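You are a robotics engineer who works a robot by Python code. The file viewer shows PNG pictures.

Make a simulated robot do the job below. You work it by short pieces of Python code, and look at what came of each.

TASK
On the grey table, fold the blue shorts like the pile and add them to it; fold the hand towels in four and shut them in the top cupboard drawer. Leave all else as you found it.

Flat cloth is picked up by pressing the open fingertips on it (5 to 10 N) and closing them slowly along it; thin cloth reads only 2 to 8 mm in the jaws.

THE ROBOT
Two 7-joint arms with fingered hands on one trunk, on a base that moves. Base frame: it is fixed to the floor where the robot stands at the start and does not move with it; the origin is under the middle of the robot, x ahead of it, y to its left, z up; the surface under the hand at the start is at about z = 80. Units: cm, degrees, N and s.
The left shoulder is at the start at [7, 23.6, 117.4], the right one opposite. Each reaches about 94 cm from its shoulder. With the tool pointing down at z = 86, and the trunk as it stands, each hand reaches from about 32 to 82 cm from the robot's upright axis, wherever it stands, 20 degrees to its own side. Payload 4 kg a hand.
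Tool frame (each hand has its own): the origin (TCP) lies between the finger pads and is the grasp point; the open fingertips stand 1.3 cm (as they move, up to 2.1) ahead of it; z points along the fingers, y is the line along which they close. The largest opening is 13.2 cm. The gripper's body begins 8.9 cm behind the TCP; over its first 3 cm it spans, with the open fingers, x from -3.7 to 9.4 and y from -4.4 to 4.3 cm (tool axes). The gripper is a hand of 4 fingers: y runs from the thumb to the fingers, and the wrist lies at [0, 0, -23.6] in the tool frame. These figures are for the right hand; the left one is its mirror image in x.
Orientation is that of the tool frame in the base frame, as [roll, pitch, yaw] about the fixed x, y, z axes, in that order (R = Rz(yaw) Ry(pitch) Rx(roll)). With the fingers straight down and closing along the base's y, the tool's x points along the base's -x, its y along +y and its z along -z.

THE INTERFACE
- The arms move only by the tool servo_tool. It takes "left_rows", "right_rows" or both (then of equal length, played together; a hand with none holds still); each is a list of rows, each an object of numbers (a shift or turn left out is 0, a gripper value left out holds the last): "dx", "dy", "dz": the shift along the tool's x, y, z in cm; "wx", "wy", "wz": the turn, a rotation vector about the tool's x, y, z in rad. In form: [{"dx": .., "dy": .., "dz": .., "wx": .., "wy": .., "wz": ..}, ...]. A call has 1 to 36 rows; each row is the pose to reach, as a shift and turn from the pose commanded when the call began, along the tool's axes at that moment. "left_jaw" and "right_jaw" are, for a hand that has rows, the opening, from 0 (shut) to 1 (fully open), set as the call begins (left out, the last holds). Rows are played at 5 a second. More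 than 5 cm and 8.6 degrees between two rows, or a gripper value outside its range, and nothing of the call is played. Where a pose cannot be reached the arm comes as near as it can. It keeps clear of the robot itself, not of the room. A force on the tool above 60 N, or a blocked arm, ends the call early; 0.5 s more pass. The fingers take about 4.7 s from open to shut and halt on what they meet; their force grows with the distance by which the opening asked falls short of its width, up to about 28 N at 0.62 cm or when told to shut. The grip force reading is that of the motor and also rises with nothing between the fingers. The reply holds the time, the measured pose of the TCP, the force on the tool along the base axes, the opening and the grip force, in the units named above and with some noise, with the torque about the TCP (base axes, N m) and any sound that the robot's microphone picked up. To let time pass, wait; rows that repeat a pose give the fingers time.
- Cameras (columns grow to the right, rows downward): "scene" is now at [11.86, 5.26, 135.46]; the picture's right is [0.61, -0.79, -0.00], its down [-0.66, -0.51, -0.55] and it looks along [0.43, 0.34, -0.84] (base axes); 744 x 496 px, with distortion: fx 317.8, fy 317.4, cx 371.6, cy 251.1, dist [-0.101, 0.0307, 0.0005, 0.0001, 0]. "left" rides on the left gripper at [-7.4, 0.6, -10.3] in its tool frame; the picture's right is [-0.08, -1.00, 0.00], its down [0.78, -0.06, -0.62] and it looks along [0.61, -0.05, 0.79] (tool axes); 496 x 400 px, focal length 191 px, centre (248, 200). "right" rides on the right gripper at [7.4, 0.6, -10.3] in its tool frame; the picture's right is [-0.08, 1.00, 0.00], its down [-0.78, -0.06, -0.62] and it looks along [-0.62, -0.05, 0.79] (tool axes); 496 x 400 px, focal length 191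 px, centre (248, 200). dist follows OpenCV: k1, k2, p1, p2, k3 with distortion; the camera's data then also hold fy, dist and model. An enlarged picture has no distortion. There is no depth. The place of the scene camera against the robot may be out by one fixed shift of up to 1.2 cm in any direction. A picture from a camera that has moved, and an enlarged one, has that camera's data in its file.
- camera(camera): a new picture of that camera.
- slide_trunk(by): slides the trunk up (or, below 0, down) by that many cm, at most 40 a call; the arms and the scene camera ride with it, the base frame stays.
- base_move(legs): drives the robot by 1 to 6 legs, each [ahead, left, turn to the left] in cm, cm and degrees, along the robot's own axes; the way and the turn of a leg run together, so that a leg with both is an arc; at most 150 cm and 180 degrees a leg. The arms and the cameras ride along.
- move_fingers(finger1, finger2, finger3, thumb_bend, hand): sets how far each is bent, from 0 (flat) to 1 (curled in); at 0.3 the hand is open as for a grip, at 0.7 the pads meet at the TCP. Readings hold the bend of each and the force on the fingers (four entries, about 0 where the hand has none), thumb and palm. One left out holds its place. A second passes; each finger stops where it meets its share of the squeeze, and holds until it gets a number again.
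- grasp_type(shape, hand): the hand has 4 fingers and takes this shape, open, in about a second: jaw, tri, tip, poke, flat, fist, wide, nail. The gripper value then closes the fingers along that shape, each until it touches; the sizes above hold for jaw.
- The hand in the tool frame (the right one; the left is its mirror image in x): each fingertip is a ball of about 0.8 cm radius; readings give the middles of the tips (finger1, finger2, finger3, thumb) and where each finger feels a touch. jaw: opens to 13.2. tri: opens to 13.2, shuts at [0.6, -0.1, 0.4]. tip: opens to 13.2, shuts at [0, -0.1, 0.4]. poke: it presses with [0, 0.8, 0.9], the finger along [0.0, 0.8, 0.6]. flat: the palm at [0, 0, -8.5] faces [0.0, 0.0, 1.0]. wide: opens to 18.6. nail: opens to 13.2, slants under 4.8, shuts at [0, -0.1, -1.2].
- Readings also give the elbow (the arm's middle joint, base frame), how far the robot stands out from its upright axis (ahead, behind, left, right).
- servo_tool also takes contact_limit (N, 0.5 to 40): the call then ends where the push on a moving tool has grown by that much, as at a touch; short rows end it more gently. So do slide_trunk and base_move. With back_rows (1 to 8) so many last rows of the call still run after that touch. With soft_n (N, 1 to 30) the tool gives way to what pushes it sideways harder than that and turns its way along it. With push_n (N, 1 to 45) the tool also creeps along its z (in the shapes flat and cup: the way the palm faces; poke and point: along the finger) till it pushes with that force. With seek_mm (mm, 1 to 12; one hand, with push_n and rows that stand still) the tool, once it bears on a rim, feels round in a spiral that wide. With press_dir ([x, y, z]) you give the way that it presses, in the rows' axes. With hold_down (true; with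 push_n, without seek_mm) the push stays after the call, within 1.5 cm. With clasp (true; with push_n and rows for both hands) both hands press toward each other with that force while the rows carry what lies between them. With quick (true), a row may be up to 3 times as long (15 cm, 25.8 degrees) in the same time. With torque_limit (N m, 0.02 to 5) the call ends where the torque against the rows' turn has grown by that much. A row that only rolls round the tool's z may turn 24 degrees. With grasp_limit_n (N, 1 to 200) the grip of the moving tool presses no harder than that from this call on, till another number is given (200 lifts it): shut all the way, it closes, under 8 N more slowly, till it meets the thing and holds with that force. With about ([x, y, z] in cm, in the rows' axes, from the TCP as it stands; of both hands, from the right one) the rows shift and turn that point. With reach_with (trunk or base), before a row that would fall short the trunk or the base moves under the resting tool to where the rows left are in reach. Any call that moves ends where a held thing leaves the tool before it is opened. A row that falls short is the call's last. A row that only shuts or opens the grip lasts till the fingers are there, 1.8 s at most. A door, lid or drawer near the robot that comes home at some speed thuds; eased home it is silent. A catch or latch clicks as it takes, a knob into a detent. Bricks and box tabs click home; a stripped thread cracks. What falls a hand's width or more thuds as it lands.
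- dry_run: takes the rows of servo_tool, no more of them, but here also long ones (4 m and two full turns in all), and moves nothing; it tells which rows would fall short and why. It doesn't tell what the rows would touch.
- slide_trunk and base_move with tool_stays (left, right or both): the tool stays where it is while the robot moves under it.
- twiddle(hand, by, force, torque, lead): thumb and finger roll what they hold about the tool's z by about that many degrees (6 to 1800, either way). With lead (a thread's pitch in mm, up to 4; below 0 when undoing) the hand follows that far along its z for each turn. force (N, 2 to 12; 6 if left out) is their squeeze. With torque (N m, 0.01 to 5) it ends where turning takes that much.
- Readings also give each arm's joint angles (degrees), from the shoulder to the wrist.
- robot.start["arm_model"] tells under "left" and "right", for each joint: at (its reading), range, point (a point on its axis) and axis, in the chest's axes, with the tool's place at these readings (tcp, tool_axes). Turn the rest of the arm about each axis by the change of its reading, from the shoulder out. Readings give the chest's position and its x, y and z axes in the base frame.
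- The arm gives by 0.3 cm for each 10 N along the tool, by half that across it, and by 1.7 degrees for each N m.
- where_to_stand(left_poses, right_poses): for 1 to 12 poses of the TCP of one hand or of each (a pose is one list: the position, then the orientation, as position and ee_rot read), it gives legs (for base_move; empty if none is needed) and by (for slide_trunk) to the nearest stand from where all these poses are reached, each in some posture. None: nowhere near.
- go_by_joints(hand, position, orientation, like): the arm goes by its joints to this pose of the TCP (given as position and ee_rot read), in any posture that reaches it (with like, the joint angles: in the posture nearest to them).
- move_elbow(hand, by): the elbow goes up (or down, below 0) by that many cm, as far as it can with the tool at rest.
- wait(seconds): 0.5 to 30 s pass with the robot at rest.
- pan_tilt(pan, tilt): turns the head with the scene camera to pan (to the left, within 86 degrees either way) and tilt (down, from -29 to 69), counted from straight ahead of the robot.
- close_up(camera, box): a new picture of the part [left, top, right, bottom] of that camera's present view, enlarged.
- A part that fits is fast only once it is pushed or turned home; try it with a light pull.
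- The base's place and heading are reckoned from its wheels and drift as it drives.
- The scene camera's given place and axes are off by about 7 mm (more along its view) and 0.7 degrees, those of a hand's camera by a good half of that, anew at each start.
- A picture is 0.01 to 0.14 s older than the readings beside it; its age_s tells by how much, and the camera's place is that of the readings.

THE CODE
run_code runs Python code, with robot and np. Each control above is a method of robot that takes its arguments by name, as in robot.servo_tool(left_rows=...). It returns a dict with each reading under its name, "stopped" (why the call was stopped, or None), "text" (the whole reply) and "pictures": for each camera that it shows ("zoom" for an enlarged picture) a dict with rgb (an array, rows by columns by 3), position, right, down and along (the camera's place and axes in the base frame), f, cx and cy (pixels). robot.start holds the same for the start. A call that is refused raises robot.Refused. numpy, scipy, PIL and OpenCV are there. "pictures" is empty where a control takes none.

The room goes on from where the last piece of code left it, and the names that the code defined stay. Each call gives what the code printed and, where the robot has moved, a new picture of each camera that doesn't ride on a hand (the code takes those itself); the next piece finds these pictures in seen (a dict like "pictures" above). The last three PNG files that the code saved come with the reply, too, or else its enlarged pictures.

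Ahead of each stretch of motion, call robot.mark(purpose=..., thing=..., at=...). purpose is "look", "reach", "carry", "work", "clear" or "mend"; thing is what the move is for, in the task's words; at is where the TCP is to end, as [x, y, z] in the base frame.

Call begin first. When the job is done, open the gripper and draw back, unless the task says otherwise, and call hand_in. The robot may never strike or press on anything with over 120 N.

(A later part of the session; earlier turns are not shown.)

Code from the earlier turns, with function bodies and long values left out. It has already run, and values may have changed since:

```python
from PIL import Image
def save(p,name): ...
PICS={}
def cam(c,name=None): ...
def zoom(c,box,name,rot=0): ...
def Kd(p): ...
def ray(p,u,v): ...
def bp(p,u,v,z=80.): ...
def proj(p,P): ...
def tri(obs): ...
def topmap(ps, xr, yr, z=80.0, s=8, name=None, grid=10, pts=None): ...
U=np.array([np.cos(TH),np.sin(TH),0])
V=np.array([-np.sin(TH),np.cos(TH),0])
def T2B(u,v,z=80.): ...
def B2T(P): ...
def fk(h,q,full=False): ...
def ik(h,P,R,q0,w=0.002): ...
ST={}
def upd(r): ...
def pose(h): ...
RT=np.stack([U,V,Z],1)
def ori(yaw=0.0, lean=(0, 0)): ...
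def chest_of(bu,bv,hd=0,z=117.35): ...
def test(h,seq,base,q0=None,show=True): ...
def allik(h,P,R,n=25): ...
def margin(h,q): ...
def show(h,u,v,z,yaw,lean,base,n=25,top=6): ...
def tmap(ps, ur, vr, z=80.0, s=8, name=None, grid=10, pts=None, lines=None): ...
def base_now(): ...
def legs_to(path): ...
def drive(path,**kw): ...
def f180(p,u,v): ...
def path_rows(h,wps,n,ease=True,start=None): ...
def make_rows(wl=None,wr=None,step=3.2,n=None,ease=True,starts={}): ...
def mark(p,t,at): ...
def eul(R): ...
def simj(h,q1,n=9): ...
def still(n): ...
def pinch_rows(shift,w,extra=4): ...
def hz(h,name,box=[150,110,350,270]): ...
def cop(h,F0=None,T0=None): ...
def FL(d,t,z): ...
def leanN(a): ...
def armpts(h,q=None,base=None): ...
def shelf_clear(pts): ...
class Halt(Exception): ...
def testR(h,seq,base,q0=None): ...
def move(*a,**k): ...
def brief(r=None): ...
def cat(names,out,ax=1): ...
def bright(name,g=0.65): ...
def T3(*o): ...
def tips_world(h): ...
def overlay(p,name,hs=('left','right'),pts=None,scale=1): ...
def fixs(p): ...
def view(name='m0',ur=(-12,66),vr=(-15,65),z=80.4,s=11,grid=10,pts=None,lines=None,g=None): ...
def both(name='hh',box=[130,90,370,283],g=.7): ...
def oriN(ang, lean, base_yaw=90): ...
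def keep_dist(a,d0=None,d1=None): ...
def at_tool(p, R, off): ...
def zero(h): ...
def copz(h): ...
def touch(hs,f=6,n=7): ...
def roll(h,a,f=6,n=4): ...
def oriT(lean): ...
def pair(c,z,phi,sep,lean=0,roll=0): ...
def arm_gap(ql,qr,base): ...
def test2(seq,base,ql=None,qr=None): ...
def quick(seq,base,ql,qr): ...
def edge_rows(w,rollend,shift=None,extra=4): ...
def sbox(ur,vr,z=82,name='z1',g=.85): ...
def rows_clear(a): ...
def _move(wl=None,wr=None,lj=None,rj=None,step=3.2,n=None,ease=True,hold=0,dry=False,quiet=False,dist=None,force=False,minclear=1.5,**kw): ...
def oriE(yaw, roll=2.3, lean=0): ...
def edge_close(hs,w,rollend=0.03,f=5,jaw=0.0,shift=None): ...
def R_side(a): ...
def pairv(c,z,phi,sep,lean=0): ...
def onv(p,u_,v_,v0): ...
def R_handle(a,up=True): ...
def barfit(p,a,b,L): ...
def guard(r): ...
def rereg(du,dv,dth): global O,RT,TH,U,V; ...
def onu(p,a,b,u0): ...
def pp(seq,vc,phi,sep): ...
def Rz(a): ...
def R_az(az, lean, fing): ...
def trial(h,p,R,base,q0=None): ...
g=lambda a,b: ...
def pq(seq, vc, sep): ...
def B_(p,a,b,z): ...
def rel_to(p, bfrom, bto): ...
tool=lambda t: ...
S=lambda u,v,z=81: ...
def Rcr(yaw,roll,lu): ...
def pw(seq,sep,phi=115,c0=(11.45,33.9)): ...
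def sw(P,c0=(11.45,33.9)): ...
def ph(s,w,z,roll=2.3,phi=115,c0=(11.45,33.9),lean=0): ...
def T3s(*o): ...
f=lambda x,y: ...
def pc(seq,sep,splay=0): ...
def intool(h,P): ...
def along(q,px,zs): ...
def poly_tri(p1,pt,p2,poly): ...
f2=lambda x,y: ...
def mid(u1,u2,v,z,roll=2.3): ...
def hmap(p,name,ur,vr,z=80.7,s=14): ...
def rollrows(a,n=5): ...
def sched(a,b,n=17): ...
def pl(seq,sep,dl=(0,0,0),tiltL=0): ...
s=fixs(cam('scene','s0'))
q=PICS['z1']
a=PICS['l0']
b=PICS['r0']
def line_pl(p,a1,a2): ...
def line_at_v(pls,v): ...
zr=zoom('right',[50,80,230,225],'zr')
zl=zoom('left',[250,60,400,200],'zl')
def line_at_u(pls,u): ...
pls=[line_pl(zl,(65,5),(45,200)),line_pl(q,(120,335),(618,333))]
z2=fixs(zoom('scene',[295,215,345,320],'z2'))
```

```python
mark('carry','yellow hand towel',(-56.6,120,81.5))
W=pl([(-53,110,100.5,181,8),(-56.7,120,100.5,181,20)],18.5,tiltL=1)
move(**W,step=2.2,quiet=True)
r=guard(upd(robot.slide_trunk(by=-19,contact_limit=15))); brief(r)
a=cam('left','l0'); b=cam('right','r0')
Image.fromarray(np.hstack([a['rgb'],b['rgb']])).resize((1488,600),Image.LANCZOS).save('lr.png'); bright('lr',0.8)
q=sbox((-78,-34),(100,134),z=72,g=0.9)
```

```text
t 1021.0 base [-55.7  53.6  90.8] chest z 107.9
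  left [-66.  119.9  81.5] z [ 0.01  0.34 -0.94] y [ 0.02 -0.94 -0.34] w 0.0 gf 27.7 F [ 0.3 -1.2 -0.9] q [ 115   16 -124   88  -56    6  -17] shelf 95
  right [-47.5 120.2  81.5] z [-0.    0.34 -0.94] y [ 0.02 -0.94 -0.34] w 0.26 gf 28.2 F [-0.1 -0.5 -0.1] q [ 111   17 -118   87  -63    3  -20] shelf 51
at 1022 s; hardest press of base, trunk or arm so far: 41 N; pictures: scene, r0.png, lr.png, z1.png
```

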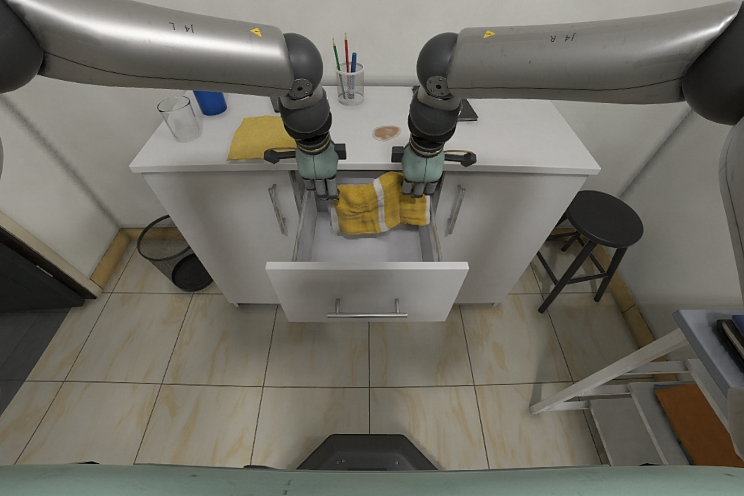

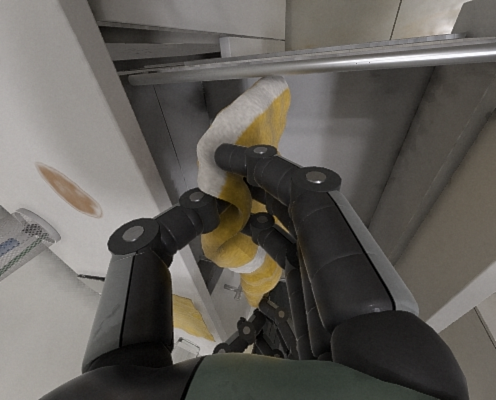

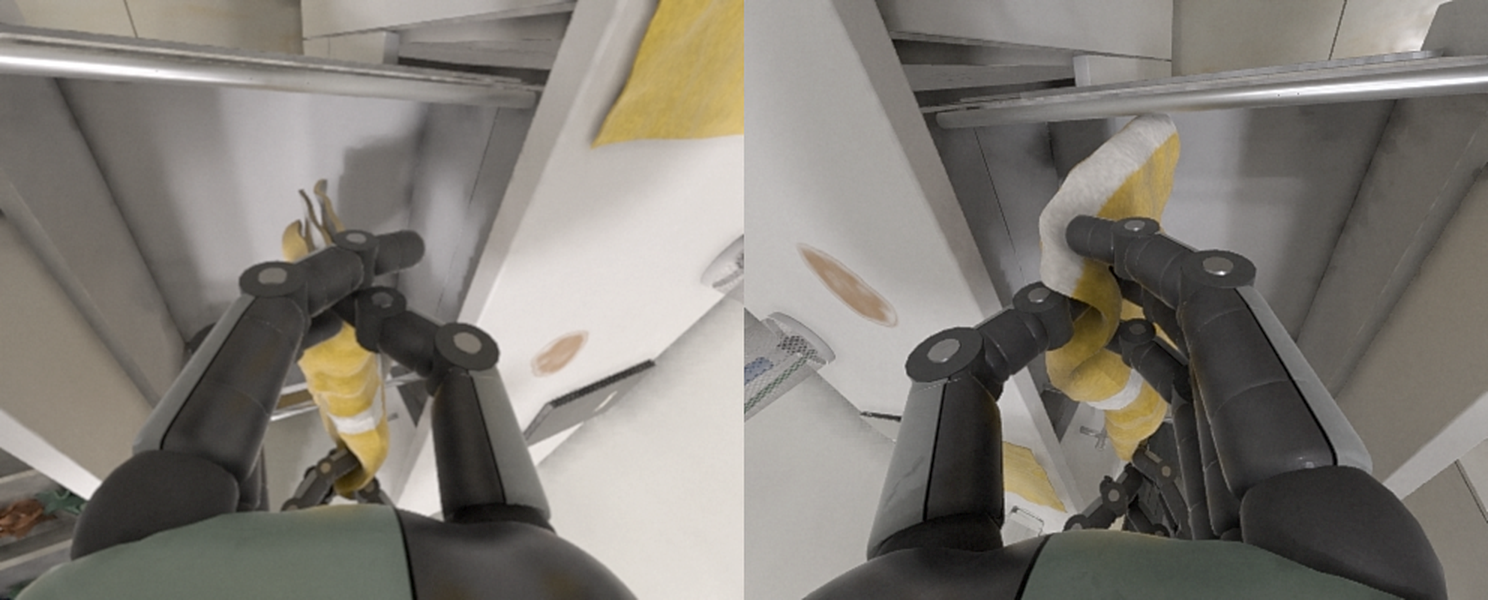

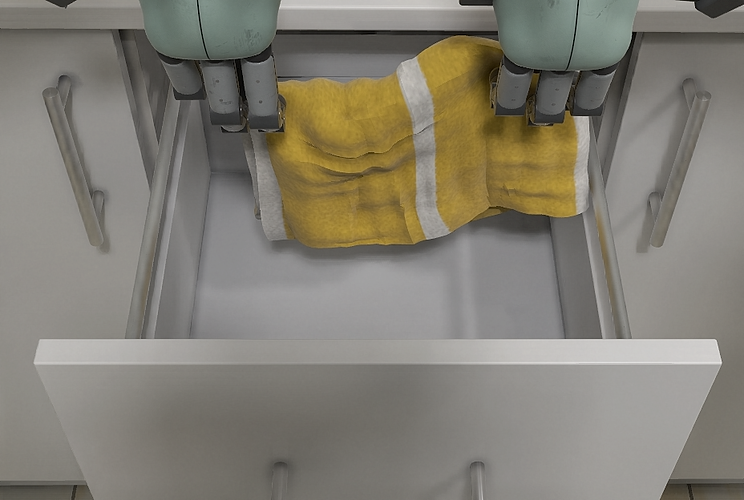

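```python
q=PICS['z1']; a=PICS['l0']; b=PICS['r0']
pls=[line_pl(a,(5/1.5,59/1.5),(530/1.5,97/1.5)),line_pl(q,(135,335),(182,105))]
print('left rail',line_at_v(pls,108),line_at_v(pls,125))
pls=[line_pl(b,(200/1.5,119/1.5),(740/1.5,76/1.5)),line_pl(q,(623,335),(591,160))]
print('right rail',line_at_v(pls,108),line_at_v(pls,125))
print('towel R bottom',T3((q,585,211),(b,(1160-744)/1.5,116/1.5)))
print('towel L bottom',T3((q,270,238),(a,302/1.5,190/1.5)))
z0=PICS['s0']; s1=fixs(cam('scene'))
for nm,px,z in [('in l',(39,340),79.2),('in r',(717,340),79.2),('floor bl',(212,173),59.5),('floor l',(190,335),59.5),('floor r',(566,335),59.5),('counter low',(100,28),79.8),('counter low',(660,32),79.8)]:
    print(nm,B2T(bp(q,*px,z)).round(1))
print('floor bl 2 views',T3((q,212,173),(PICS['z2'] if False else z2,390,168)))
for nm,px,z in [('counter',(575/1.5,5/1.5),82),('counter',(470/1.5,315/1.5),82)]: print(nm,B2T(bp(a,*px,z)).round(1))
for nm,px,z in [('counter',(92/1.5,5/1.5),82),('counter',(270/1.5,300/1.5),82)]: print(nm,B2T(bp(b,*px,z)).round(1))
```

```text
left rail [-72.3 108.   68.4] [-72.7 125.   66.8]
right rail [-40.9 108.   74.6] [-41.4 125.   74.8]
towel R bottom (array([-41.7, 120.7,  70.2]), array([0.8, 0.8]))
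towel L bottom (array([-64.7, 119.6,  66.7]), array([0.8, 0.8]))
in l [-74.3 101.6  79.2]
in r [-37.  102.2  79.2]
floor bl [-71.  134.   59.5]
floor l [-70.7 116.4  59.5]
floor r [-41.3 116.8  59.5]
counter low [-75.5 127.9  79.8]
counter low [-36.5 128.3  79.8]
floor bl 2 views (array([-71.6, 136.3,  57.2]), array([0.1, 0.1]))
counter [-75.5 124.6  82. ]
counter [-63.8 125.5  82. ]
counter [-37.9 128.8  82. ]
counter [-49.1 125.8  82. ]
at 1022 s; hardest press of base, trunk or arm so far: 41 N; pictures: none, as the robot has not moved
```

```python
zr_far=PICS['zr']
zn=zoom('right',[130,20,430,130],'zr2'); bright('zr2',0.8)
print(zn['rgb'].shape)
pls=[line_pl(zr_far,(60,137),(450,100)),line_pl(b,(200/1.5,119/1.5),(740/1.5,76/1.5))]
print('right rail same cam',line_at_v(pls,108),line_at_v(pls,125))
pls=[line_pl(z2,(308,438),(358,40)),line_pl(q,(135,335),(182,105))]
print('left rail scene 2 views',line_at_v(pls,108),line_at_v(pls,125))
# rail end at the front panel seen by the left cam
zn2=zoom('left',[0,0,200,160],'zl2'); bright('zl2',0.8)
z3=fixs(zoom('scene',[405,125,485,270],'z3')); bright('z3',0.9)
```

```text
(400, 496, 3)
right rail same cam [-41.  108.   74.1] [-41.5 125.   73.4]
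left rail scene 2 views [-72.1 108.   69.1] [-73.7 125.   63.5]
at 1022 s; hardest press of base, trunk or arm so far: 41 N; pictures: zr2.png, zl2.png, z3.png
```

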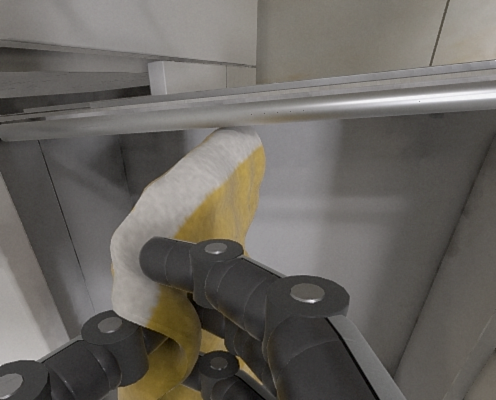

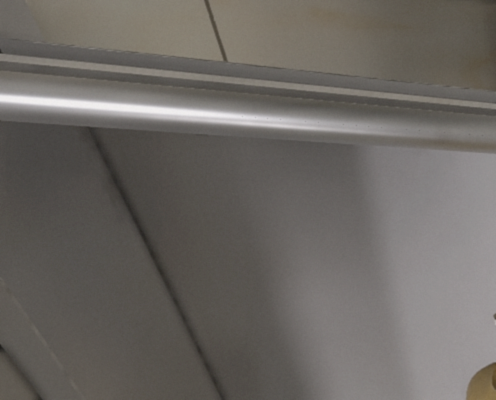

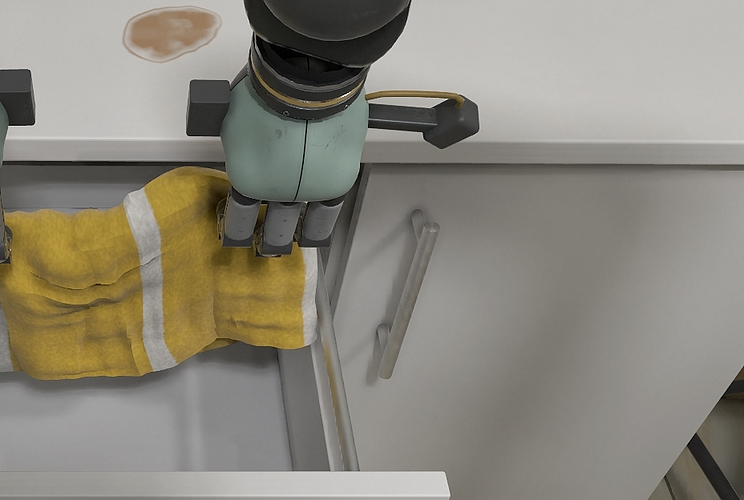

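```python
mark('carry','yellow hand towel',(-57.3,110.5,66))
W=pc([(-57.7,122.3,78,181,27),(-57.8,124.2,74.2,181,30),(-57.7,121,71,181,25),(-57.6,116.5,68.8,181,16)],17.7,splay=-3)
r=move(**W,step=1.6,dry=True)
if 'fall short' not in r['text']:
    move(**W,step=1.6,contact_limit=8)
    a=cam('left','l0'); b=cam('right','r0')
    Image.fromarray(np.hstack([a['rgb'],b['rgb']])).resize((1488,600),Image.LANCZOS).save('lr.png'); bright('lr',0.7)
    q=sbox((-78,-34),(100,134),z=68,g=0.8)
```

```text
dry 14 shelf 52.0 ['every row is in reach']
t 1029.2 base [-55.7  53.6  90.8] chest z 107.8
  left [-66.5 116.3  68.8] z [-0.06  0.27 -0.96] y [ 0.01 -0.96 -0.28] w 0.0 gf 28.3 F [ 0.1 -0.8 -0.7] q [  99   15 -121   85  -60   -5  -19] shelf 97
  right [-48.7 116.6  68.8] z [ 0.04  0.27 -0.96] y [ 0.02 -0.96 -0.27] w 0.26 gf 27.7 F [ 0.3 -0.2 -0.1] q [ 100   12 -122   84  -59   -4  -18] shelf 56
at 1029 s; hardest press of base, trunk or arm so far: 41 N; pictures: scene, r0.png, lr.png, z1.png
```

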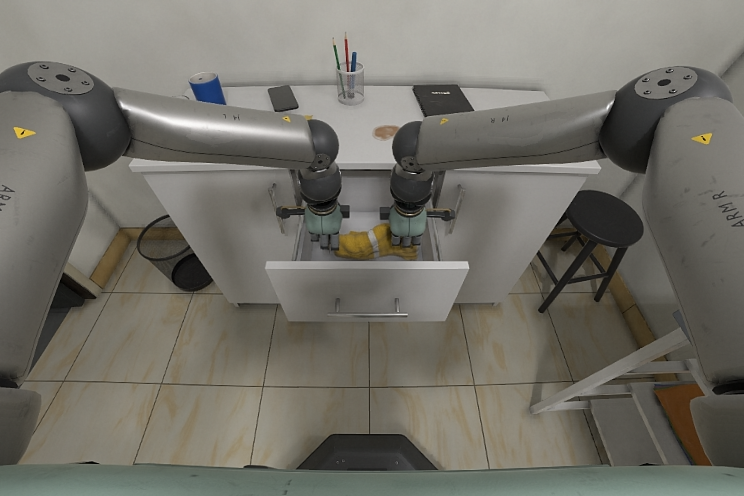

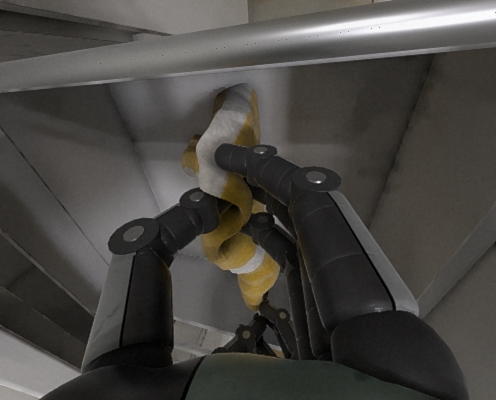

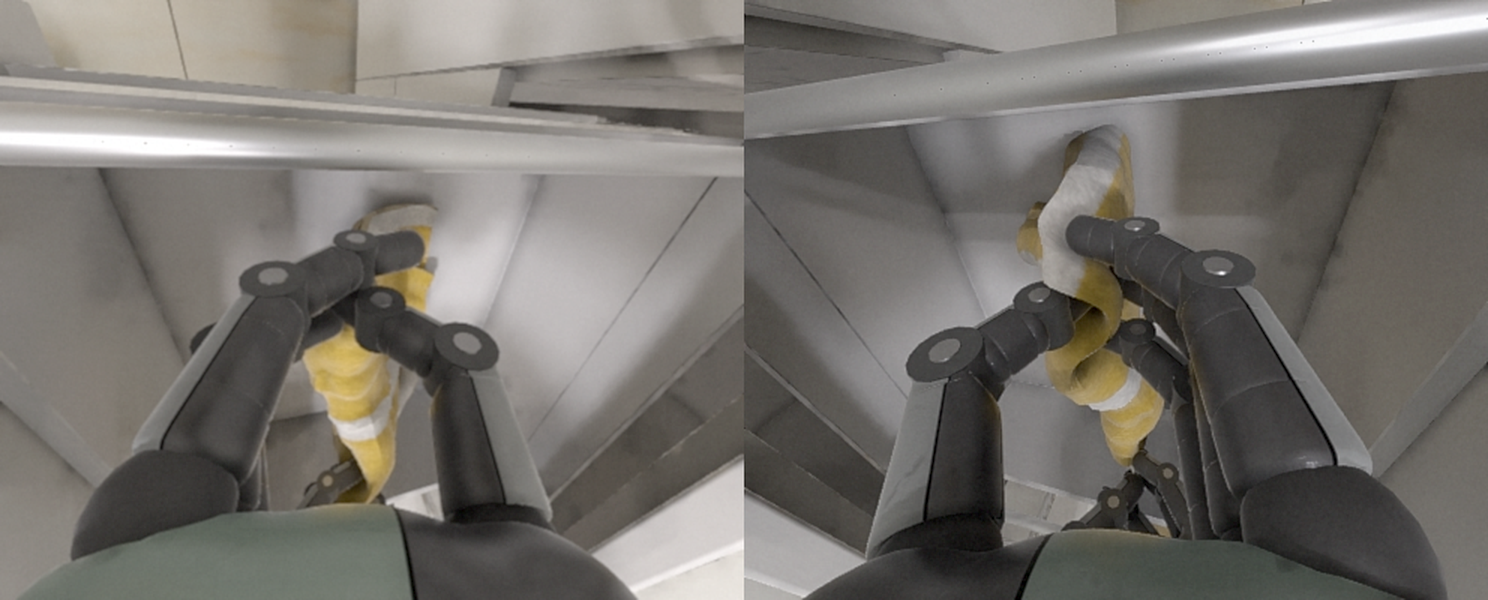

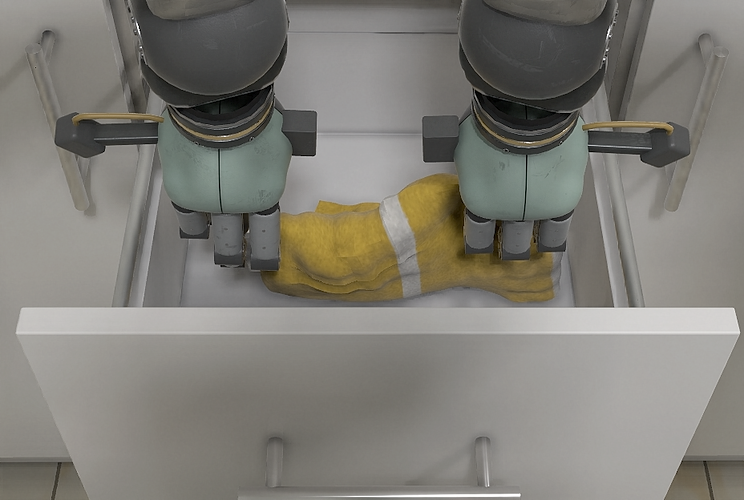

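```python
b2=PICS['r0']; a2=PICS['l0']
pls=[line_pl(zr_far,(60,137),(450,100)),line_pl(b2,(20/1.5,113/1.5),(740/1.5,30/1.5))]
print('right rail',line_at_v(pls,108),line_at_v(pls,120))
pls=[line_pl(a,(5/1.5,59/1.5),(530/1.5,97/1.5)),line_pl(a2,(5/1.5,133/1.5),(700/1.5,157/1.5))]
# (a was overwritten; use stored far view if there)
print('floor junctions')
for z in (57,58.5,60):
    print(z,'L front',B2T(bp(a2,100/1.5,168/1.5,z)).round(1),B2T(bp(a2,190/1.5,345/1.5,z)).round(1),'L back',B2T(bp(a2,540/1.5,178/1.5,z)).round(1),'R front',B2T(bp(b2,648/1.5,85/1.5,z)).round(1),'R back',B2T(bp(b2,165/1.5,128/1.5,z)).round(1))
print('cams',B2T(np.array(a2['position'])).round(1),B2T(np.array(b2['position'])).round(1))
q=PICS['z1']
print('R bottom',T3((q,552,300),(b2,(1115-744)/1.5,126/1.5)))
for z in (57,58.5,60): print(z,B2T(bp(b2,(1115-744)/1.5,126/1.5,z)).round(1),B2T(bp(b2,(1075-744)/1.5,140/1.5,z)).round(1),B2T(bp(a2,437/1.5,208/1.5,z)).round(1))
```

```text
right rail [-41.3 108.   72.9] [-41.5 120.   72.9]
floor junctions
57 L front [-68.8 102.9  57. ] [-54.4 104.1  57. ] L back [-69.1 135.1  57. ] R front [-42.1 104.7  57. ] R back [-43.1 137.8  57. ]
58.5 L front [-69.1 103.5  58.5] [-55.7 104.7  58.5] L back [-69.4 133.6  58.5] R front [-42.1 105.2  58.5] R back [-43.  136.1  58.5]
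60 L front [-69.4 104.2  60. ] [-57.  105.3  60. ] L back [-69.7 132.   60. ] R front [-42.1 105.8  60. ] R back [-42.9 134.5  60. ]
cams [-73.3 112.7  78.8] [-41.7 113.3  79. ]
R bottom (array([-43. , 119.6,  56.7]), array([0.6, 0.6]))
57 [-43.5 119.8  57. ] [-44.3 122.9  57. ] [-66.4 125.5  57. ]
58.5 [-43.4 119.4  58.5] [-44.1 122.3  58.5] [-66.9 124.6  58.5]
60 [-43.3 119.   60. ] [-43.9 121.6  60. ] [-67.4 123.7  60. ]
at 1029 s; hardest press of base, trunk or arm so far: 41 N; pictures: none, as the robot has not moved
```

```python
W=pc([(-57.6,113.5,66.6,181,10),(-57.5,111.2,65.0,181,5)],17.7,splay=-4)
move(**W,step=1.2,contact_limit=6)
a=cam('left','l0'); b=cam('right','r0')
Image.fromarray(np.hstack([a['rgb'],b['rgb']])).resize((1488,600),Image.LANCZOS).save('lr.png'); bright('lr',0.7)
q=sbox((-78,-34),(100,134),z=68,g=0.8)
```

```text
t 1032.5 base [-55.7  53.6  90.8] chest z 107.7
  left [-66.4 111.   65. ] z [-0.07  0.08 -0.99] y [ 0.01 -1.   -0.09] w 0.0 gf 28.1 F [ 0.5 -0.7 -1.1] q [  96   13 -122   84  -62    3  -19] shelf 97
  right [-48.7 111.4  64.9] z [ 0.07  0.09 -0.99] y [ 0.03 -1.   -0.09] w 0.23 gf 27.9 F [ 0.4 -0.1  0.1] q [  96   11 -122   82  -62    3  -18] shelf 58
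at 1033 s; hardest press of base, trunk or arm so far: 41 N; pictures: scene, r0.png, lr.png, z1.png
```

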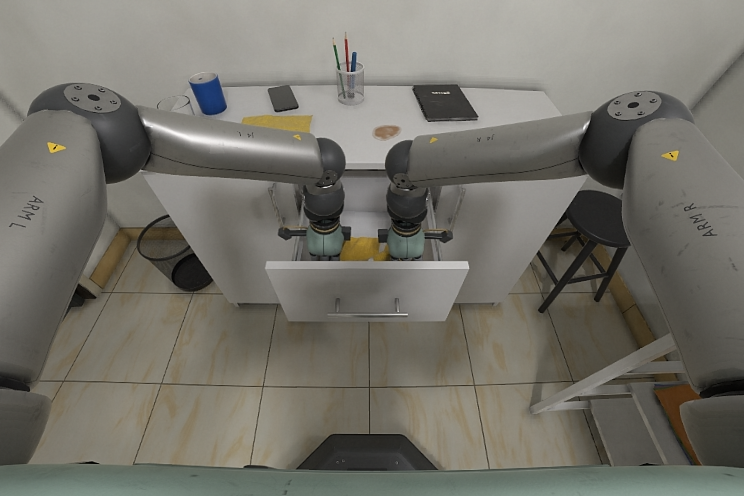

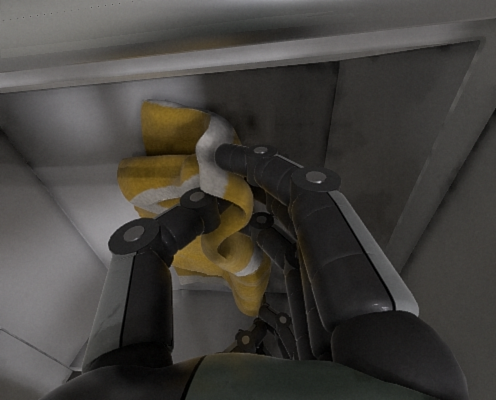

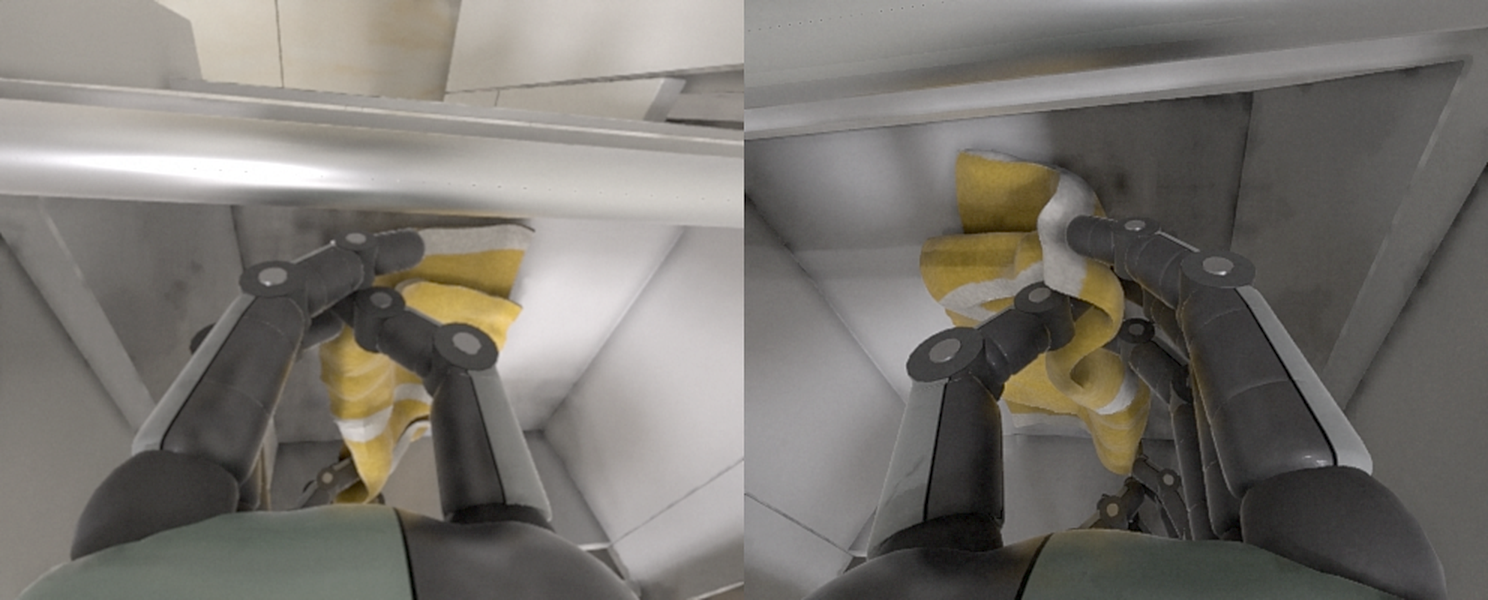

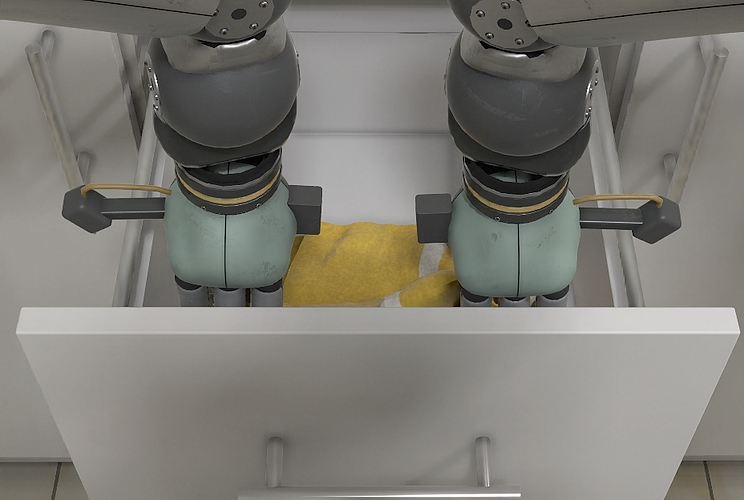

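```python
mark('clear','yellow hand towel',(-57.5,112,84))
r=guard(upd(robot.servo_tool(left_rows=still(5),right_rows=still(5),left_jaw=0.3,right_jaw=0.3)))
W=pc([(-57.5,111.0,69,181,5),(-57.3,111,76,181,4),(-57,111,83,181,3)],17.7,splay=-3)
move(**W,step=2)
a=cam('left','l0'); b=cam('right','r0')
Image.fromarray(np.hstack([np.rot90(a['rgb'],2),np.rot90(b['rgb'],2)])).resize((1488,600),Image.LANCZOS).save('lr.png'); bright('lr',0.7)
tmap([a],(-74,-38),(100,136),z=59,s=15,name='ml',grid=5); tmap([b],(-74,-38),(100,136),z=59,s=15,name='mr',grid=5)
Image.fromarray(np.hstack([np.array(Image.open('ml.png').convert('RGB')),np.array(Image.open('mr.png').convert('RGB'))])).save('mm.png'); bright('mm',0.7)
Image.open('lr.png').save('lr.png')
```

```text
t 1037.4 base [-55.7  53.6  90.8] chest z 107.7
  left [-65.9 110.8  83. ] z [-0.05  0.06 -1.  ] y [ 0.01 -1.   -0.06] w 3.96 gf 0.0 F [-0.  -0.6 -0.7] q [ 116   15 -117   90  -72   21  -18] shelf 91
  right [-48.2 111.1  83. ] z [ 0.05  0.06 -1.  ] y [ 0.02 -1.   -0.06] w 4.09 gf 0.0 F [ 0.7 -0.2  0.3] q [ 116   14 -117   90  -72   21  -17] shelf 52
at 1037 s; hardest press of base, trunk or arm so far: 41 N; pictures: scene, mr.png, mm.png, lr.png
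```

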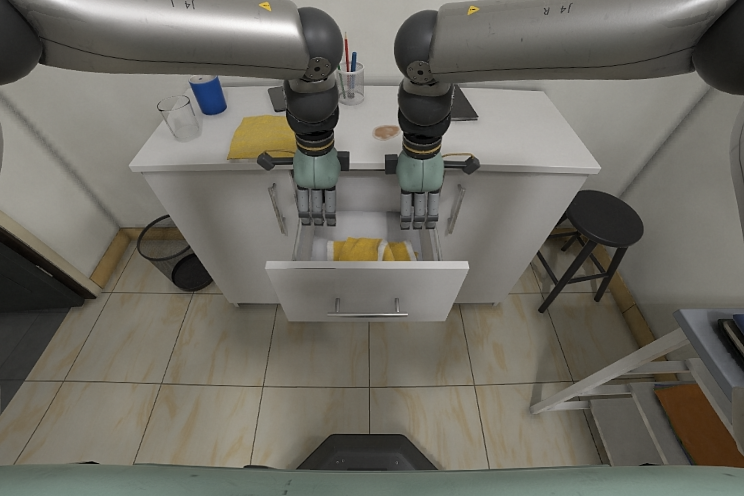

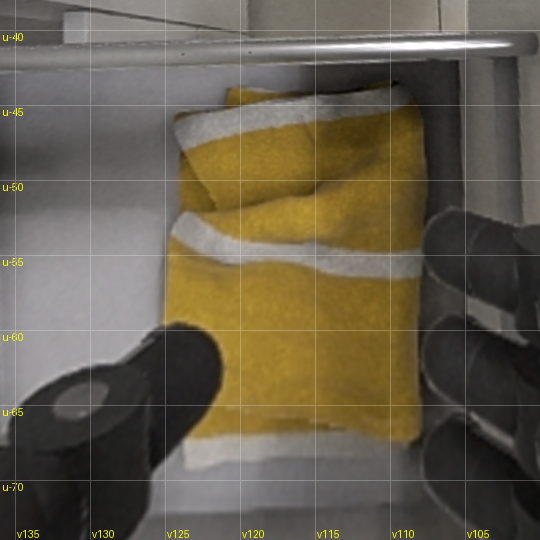

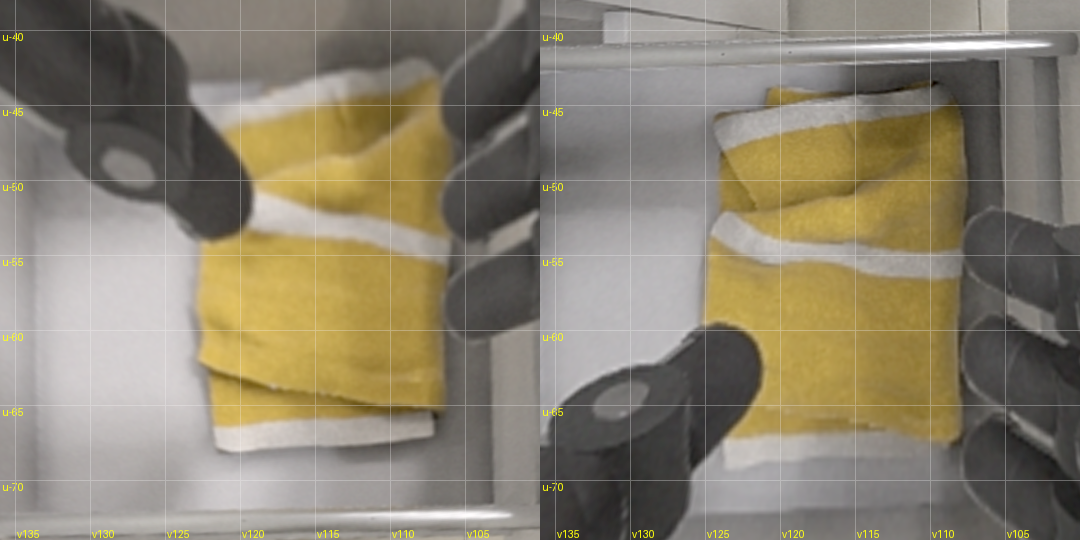

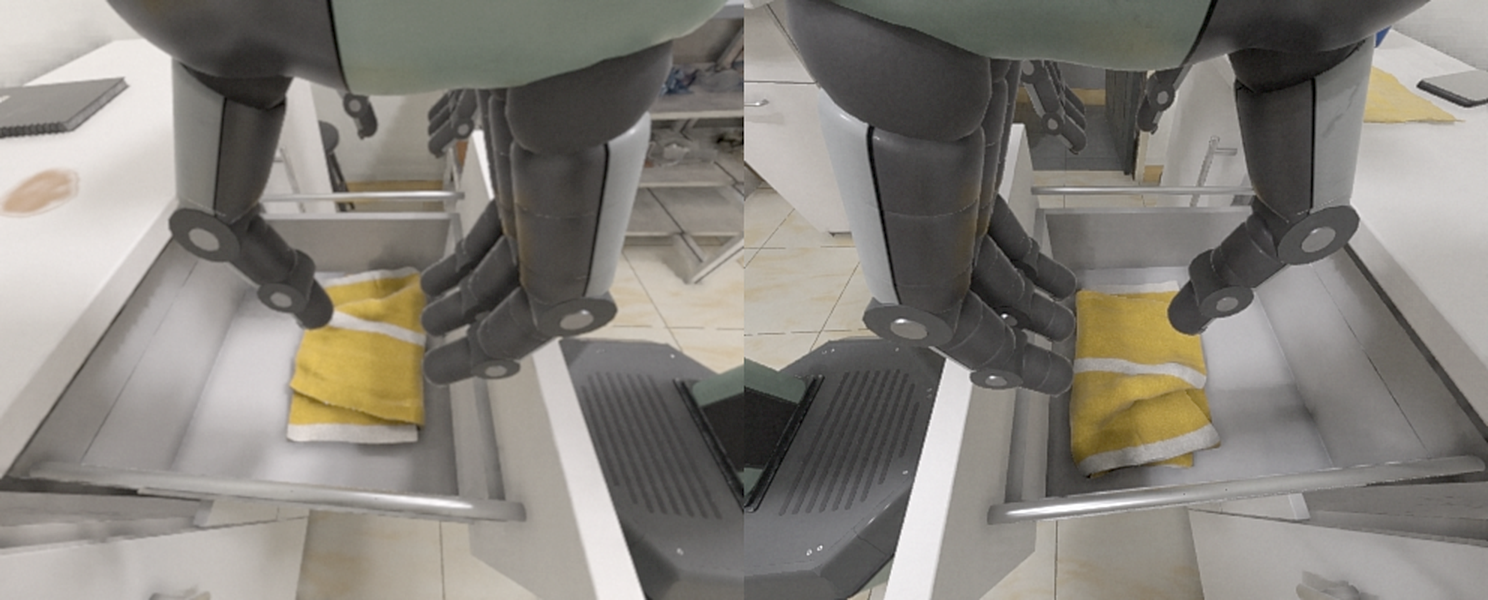

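```python
mark('reach','teal hand towel',(6,-21,100))
r=guard(upd(robot.slide_trunk(by=19)))
drive([(-57,22,42),(-48,-20,0)])
view('m0',ur=(-8,68),vr=(-50,22),z=80.4,s=10,grid=10)
```

```text
t 1045.4 base [-49.  -20.2  -1.7] chest z 126.8
  left [  9.  -12.4 102. ] z [ 0.06  0.05 -1.  ] y [-1.    0.03 -0.06] w 3.96 gf 0.0 F [-0.5  0.3 -0.6] q [ 116   15 -117   90  -72   21  -18] shelf 21
  right [  8.4 -30.  102. ] z [ 0.05 -0.06 -1.  ] y [-1.    0.04 -0.06] w 4.09 gf 0.0 F [-0.3 -0.7  0.3] q [ 116   14 -117   90  -72   21  -16] shelf 21
at 1045 s; hardest press of base, trunk or arm so far: 41 N; pictures: scene, m0.png
```

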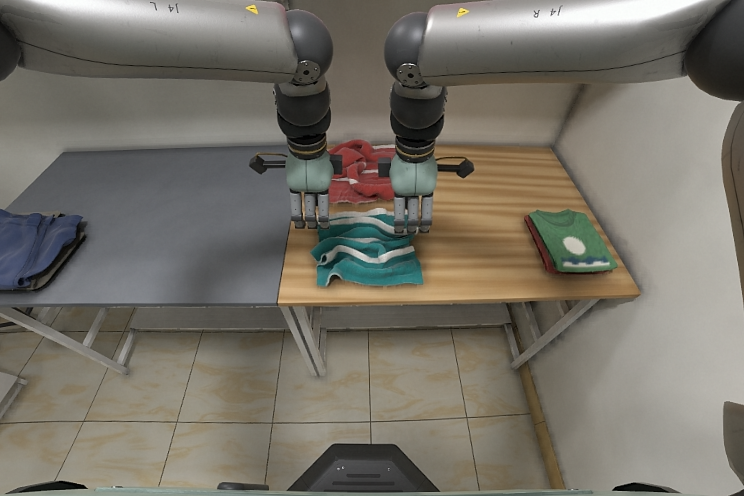

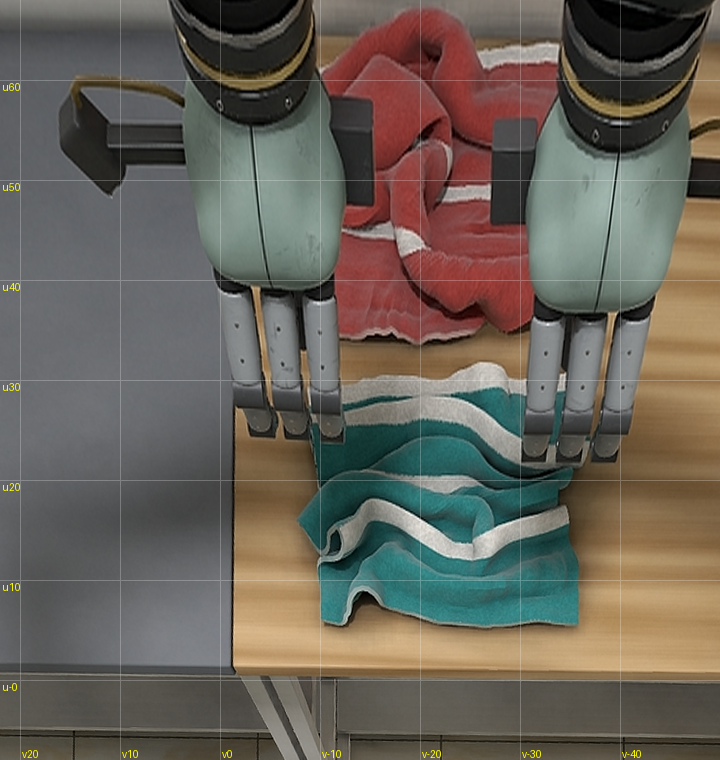

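```python
rereg(1.2,-1.3,-0.5); print(base_now())
q=sbox((0,24),(-38,-4),z=81.5,g=0.8)
a=cam('left','l0'); b=cam('right','r0')
x,y=proj(a,T2B(8,-14,81)); zl=zoom('left',[int(x-62),int(y-50),int(x+62),int(y+50)],'zl',rot=180)
x,y=proj(b,T2B(8,-30,81)); zr=zoom('right',[int(x-62),int(y-50),int(x+62),int(y+50)],'zr',rot=180)
Image.fromarray(np.hstack([np.array(Image.open('zl.png')),np.array(Image.open('zr.png'))])).resize((1488,600),Image.LANCZOS).save('lr.png'); bright('lr',0.75)
view('m0',ur=(-4,32),vr=(-40,-2),z=80.4,s=19,grid=5,g=0.8)
Image.open('z1.png').save('z1.png')
```

```text
(np.float64(-50.06621056589342), np.float64(-19.303190021347643), np.float64(-1.2000000000000028))
at 1045 s; hardest press of base, trunk or arm so far: 41 N; pictures: lr.png, m0.png, z1.png
```

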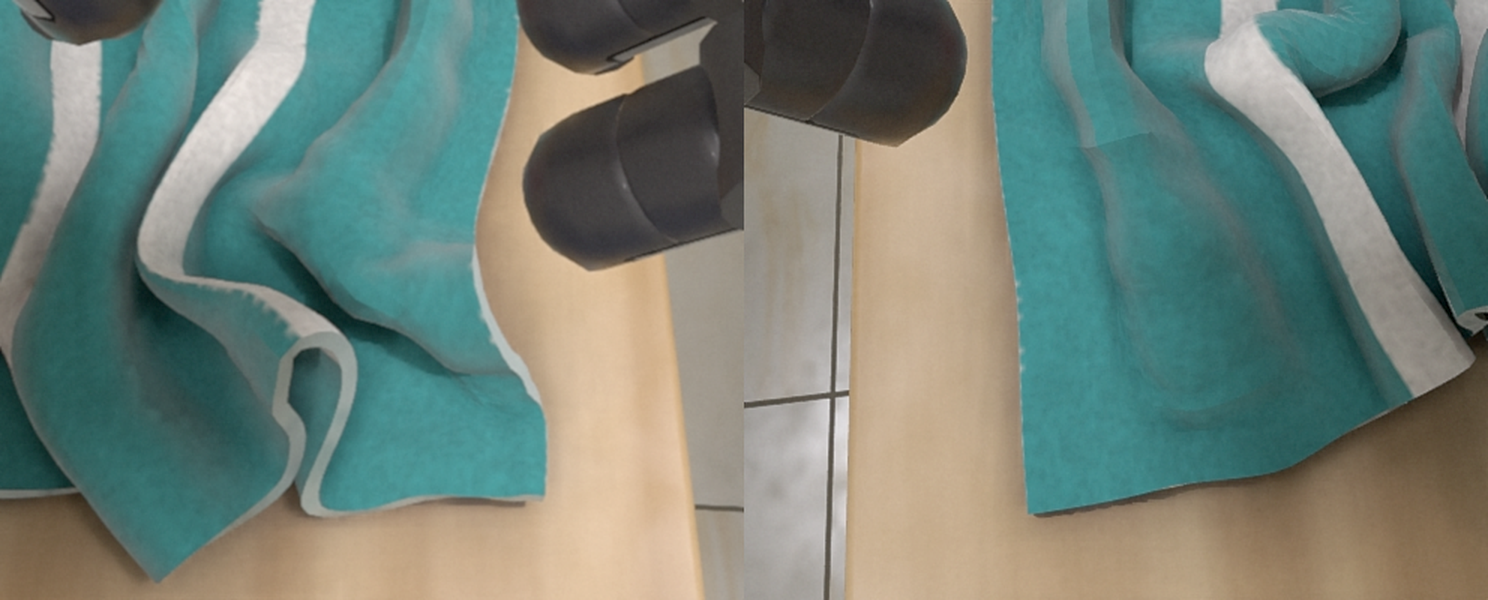

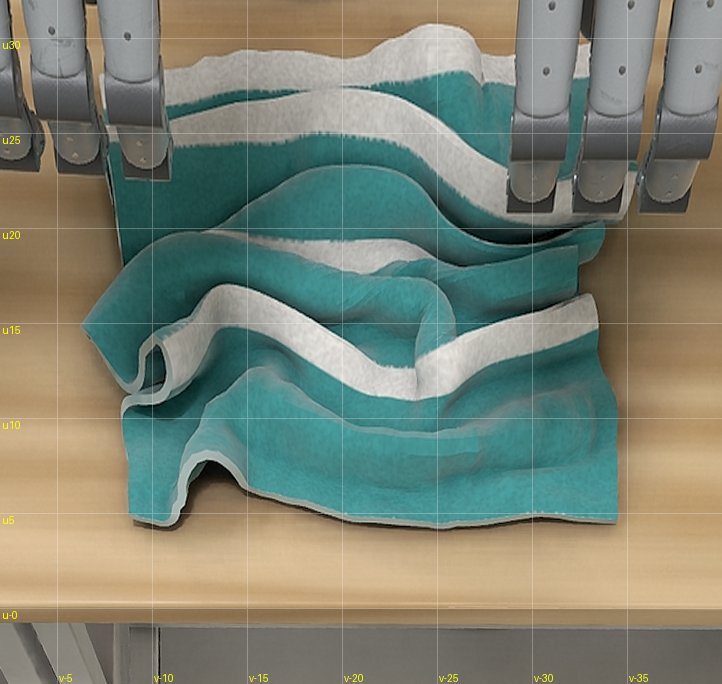

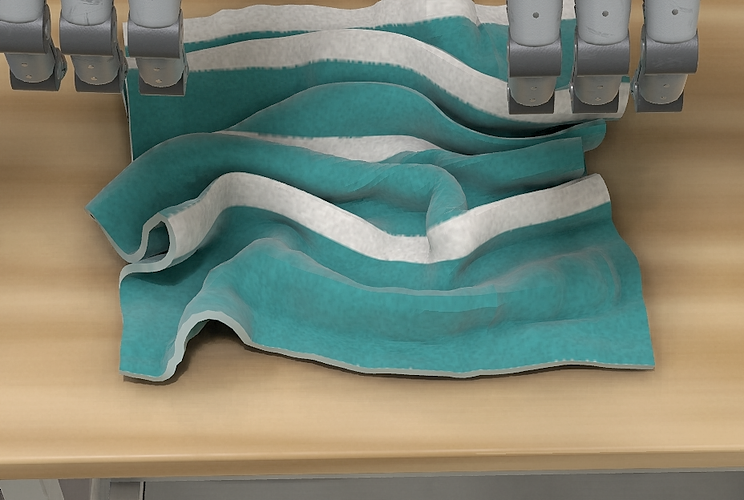

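```python
def thumb_at(p,lean,w,yaw=90):
    return at_tool(p,oriE(yaw,0,lean),(0,-(w/2+0.9),0.35))
mark('reach','teal hand towel',(3,-21,82))
wl=[thumb_at((8,-11,92),15,10),thumb_at((8.2,-10.9,85),25,10),thumb_at((8.4,-10.9,82.3),25,10)]
wr=[thumb_at((8,-31.2,92),15,10),thumb_at((8.2,-31.7,85),25,10),thumb_at((8.4,-31.7,82.3),25,10)]
print(np.round(wl[-1][0],1))
r=move(wl,wr,step=1.9,dry=True)
r2=move([wl[-1],thumb_at((0,-9,81.8),55,3)],[wr[-1],thumb_at((0,-32,81.8),55,3)],step=3,dry=True)
```

```text
[  2.9 -10.9  80.1]
dry 15 shelf 22.5 ['every row is in reach']
dry 16 shelf 22.5 ['every row is in reach']
at 1045 s; hardest press of base, trunk or arm so far: 41 N; pictures: scene
```

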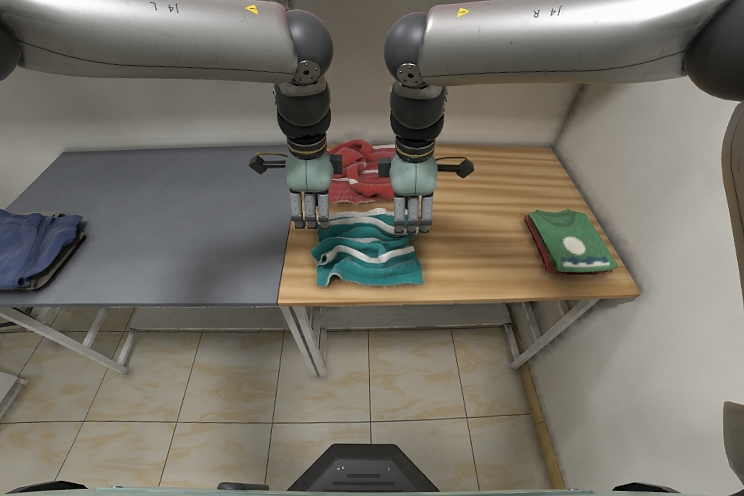

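```python
wl=wl[:1]+[thumb_at((8.3,-10.9,84.3),25,10)]; wr=wr[:1]+[thumb_at((8.3,-31.7,84.3),25,10)]
move(wl,wr,step=1.9,lj=0.76,rj=0.76)
a=cam('left','l0'); b=cam('right','r0')
both(box=[100,70,400,312])
tmap([a],(-5,16),(-20,-3),z=80.3,s=24,name='ml',grid=2); tmap([b],(-5,16),(-40,-23),z=80.3,s=24,name='mr',grid=2)
Image.fromarray(np.hstack([np.array(Image.open('ml.png').convert('RGB')),np.array(Image.open('mr.png').convert('RGB'))])).save('mm.png'); bright('mm',0.8)
Image.open('hh.png').save('hh.png')
for h in('left','right'):
    P,R=pose(h); print([B2T(P+R@np.array(t)).round(1) for t in ST[h+'_fingertips']])
```

```text
t 1048.7 base [-50.1 -19.4  -1.3] chest z 126.8
  left [  2.8 -11.1  82.1] z [ 0.42 -0.   -0.91] y [-0.91 -0.   -0.42] w 10.0 gf 0.1 F [-1.1 -0.  -0.6] q [  95   18 -126  109  -55  -32   -2] shelf 33
  right [  2.8 -31.9  82.1] z [ 0.43  0.   -0.9 ] y [-0.9   0.   -0.43] w 9.87 gf 0.0 F [-0.5 -0.7  0.4] q [  94   24 -126  111  -52  -33  -10] shelf 36
[array([-2.2, -8.9, 79.1]), array([ -2.1, -11.2,  79.2]), array([ -2.1, -13.5,  79.2]), array([  8.4, -11.2,  84.2])]
[array([ -2.2, -34.2,  79.1]), array([ -2.2, -31.9,  79.1]), array([ -2.3, -29.6,  79.2]), array([  8.3, -31.9,  84.4])]
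at 1049 s; hardest press of base, trunk or arm so far: 41 N; pictures: scene, mr.png, mm.png, hh.png
```

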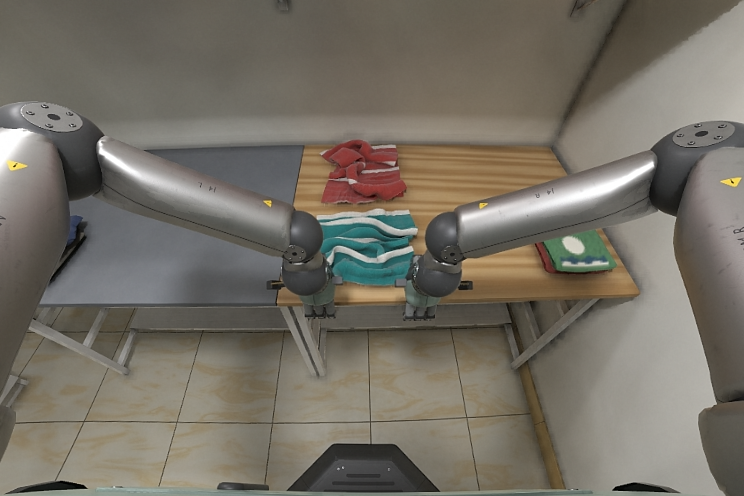

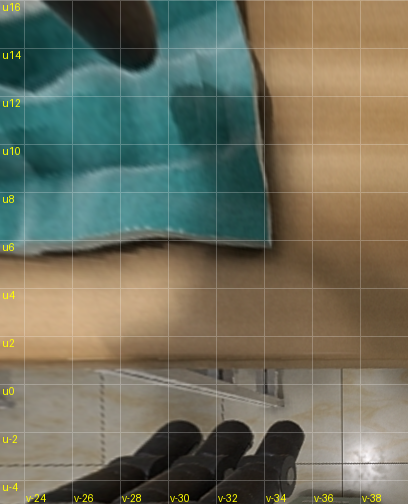

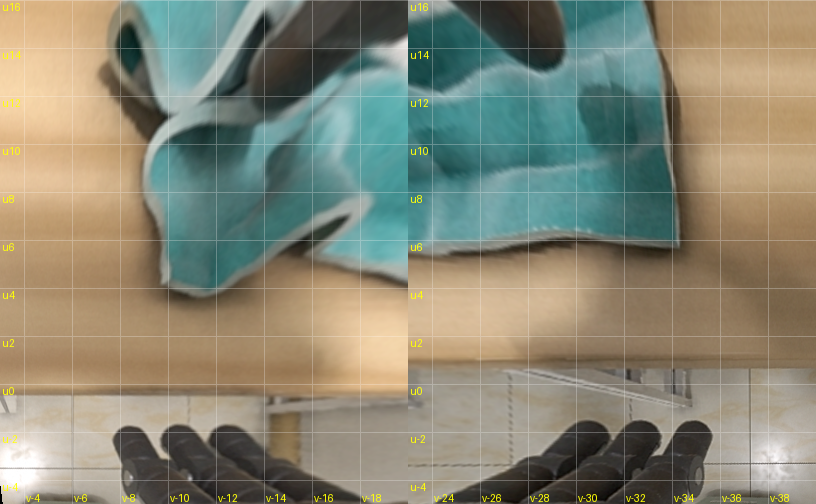

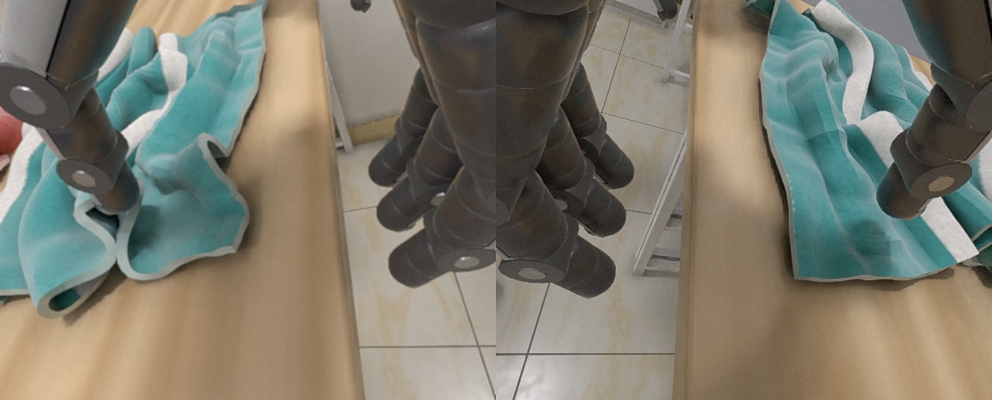

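```python
wl=[thumb_at((6.3,-11.4,84.0),25,10),thumb_at((6.2,-11.4,82.1),25,10),thumb_at((7.8,-11.4,81.7),25,10)]
wr=[thumb_at((8.5,-31.7,83.5),25,10),thumb_at((8.8,-31.6,82.5),25,10),thumb_at((8.9,-31.6,81.7),25,10)]
move(wl,wr,step=1.0,quiet=True)
dn=(RT.T@pose('left')[1]).T@np.array([0,0,-1.]); print(dn.round(2))
for h in('left','right'): zero(h)
r=guard(upd(robot.servo_tool(left_rows=still(6),right_rows=still(6),push_n=4,press_dir=[0,float(dn[1]),float(dn[2])]))); brief(r)
both(box=[100,70,400,312])
for h in('left','right'):
    P,R=pose(h); print([B2T(P+R@np.array(t)).round(1) for t in ST[h+'_fingertips']])
```

```text
[-0.    0.43  0.9 ]
t 1052.4 base [-50.1 -19.4  -1.3] chest z 126.7
  left [  2.3 -11.4  78.9] z [ 0.43 -0.   -0.9 ] y [-0.9  -0.   -0.43] w 10.07 gf 0.0 F [-1.1  0.8  3.3] q [  89   19 -125  106  -54  -36   -5] shelf 34
  right [  3.3 -31.6  79. ] z [ 0.42  0.   -0.91] y [-0.91  0.   -0.42] w 9.87 gf 0.2 F [-0.6 -1.1  2.4] q [  90   23 -127  106  -48  -34  -13] shelf 36
[array([-2.7, -9.2, 75.8]), array([ -2.6, -11.5,  75.9]), array([ -2.5, -13.8,  75.9]), array([  8. , -11.4,  81.3])]
[array([ -1.7, -33.9,  76. ]), array([ -1.7, -31.6,  76. ]), array([ -1.7, -29.3,  76.1]), array([  8.9, -31.7,  81.2])]
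at 1052 s; hardest press of base, trunk or arm so far: 41 N; pictures: scene, hh.png
```

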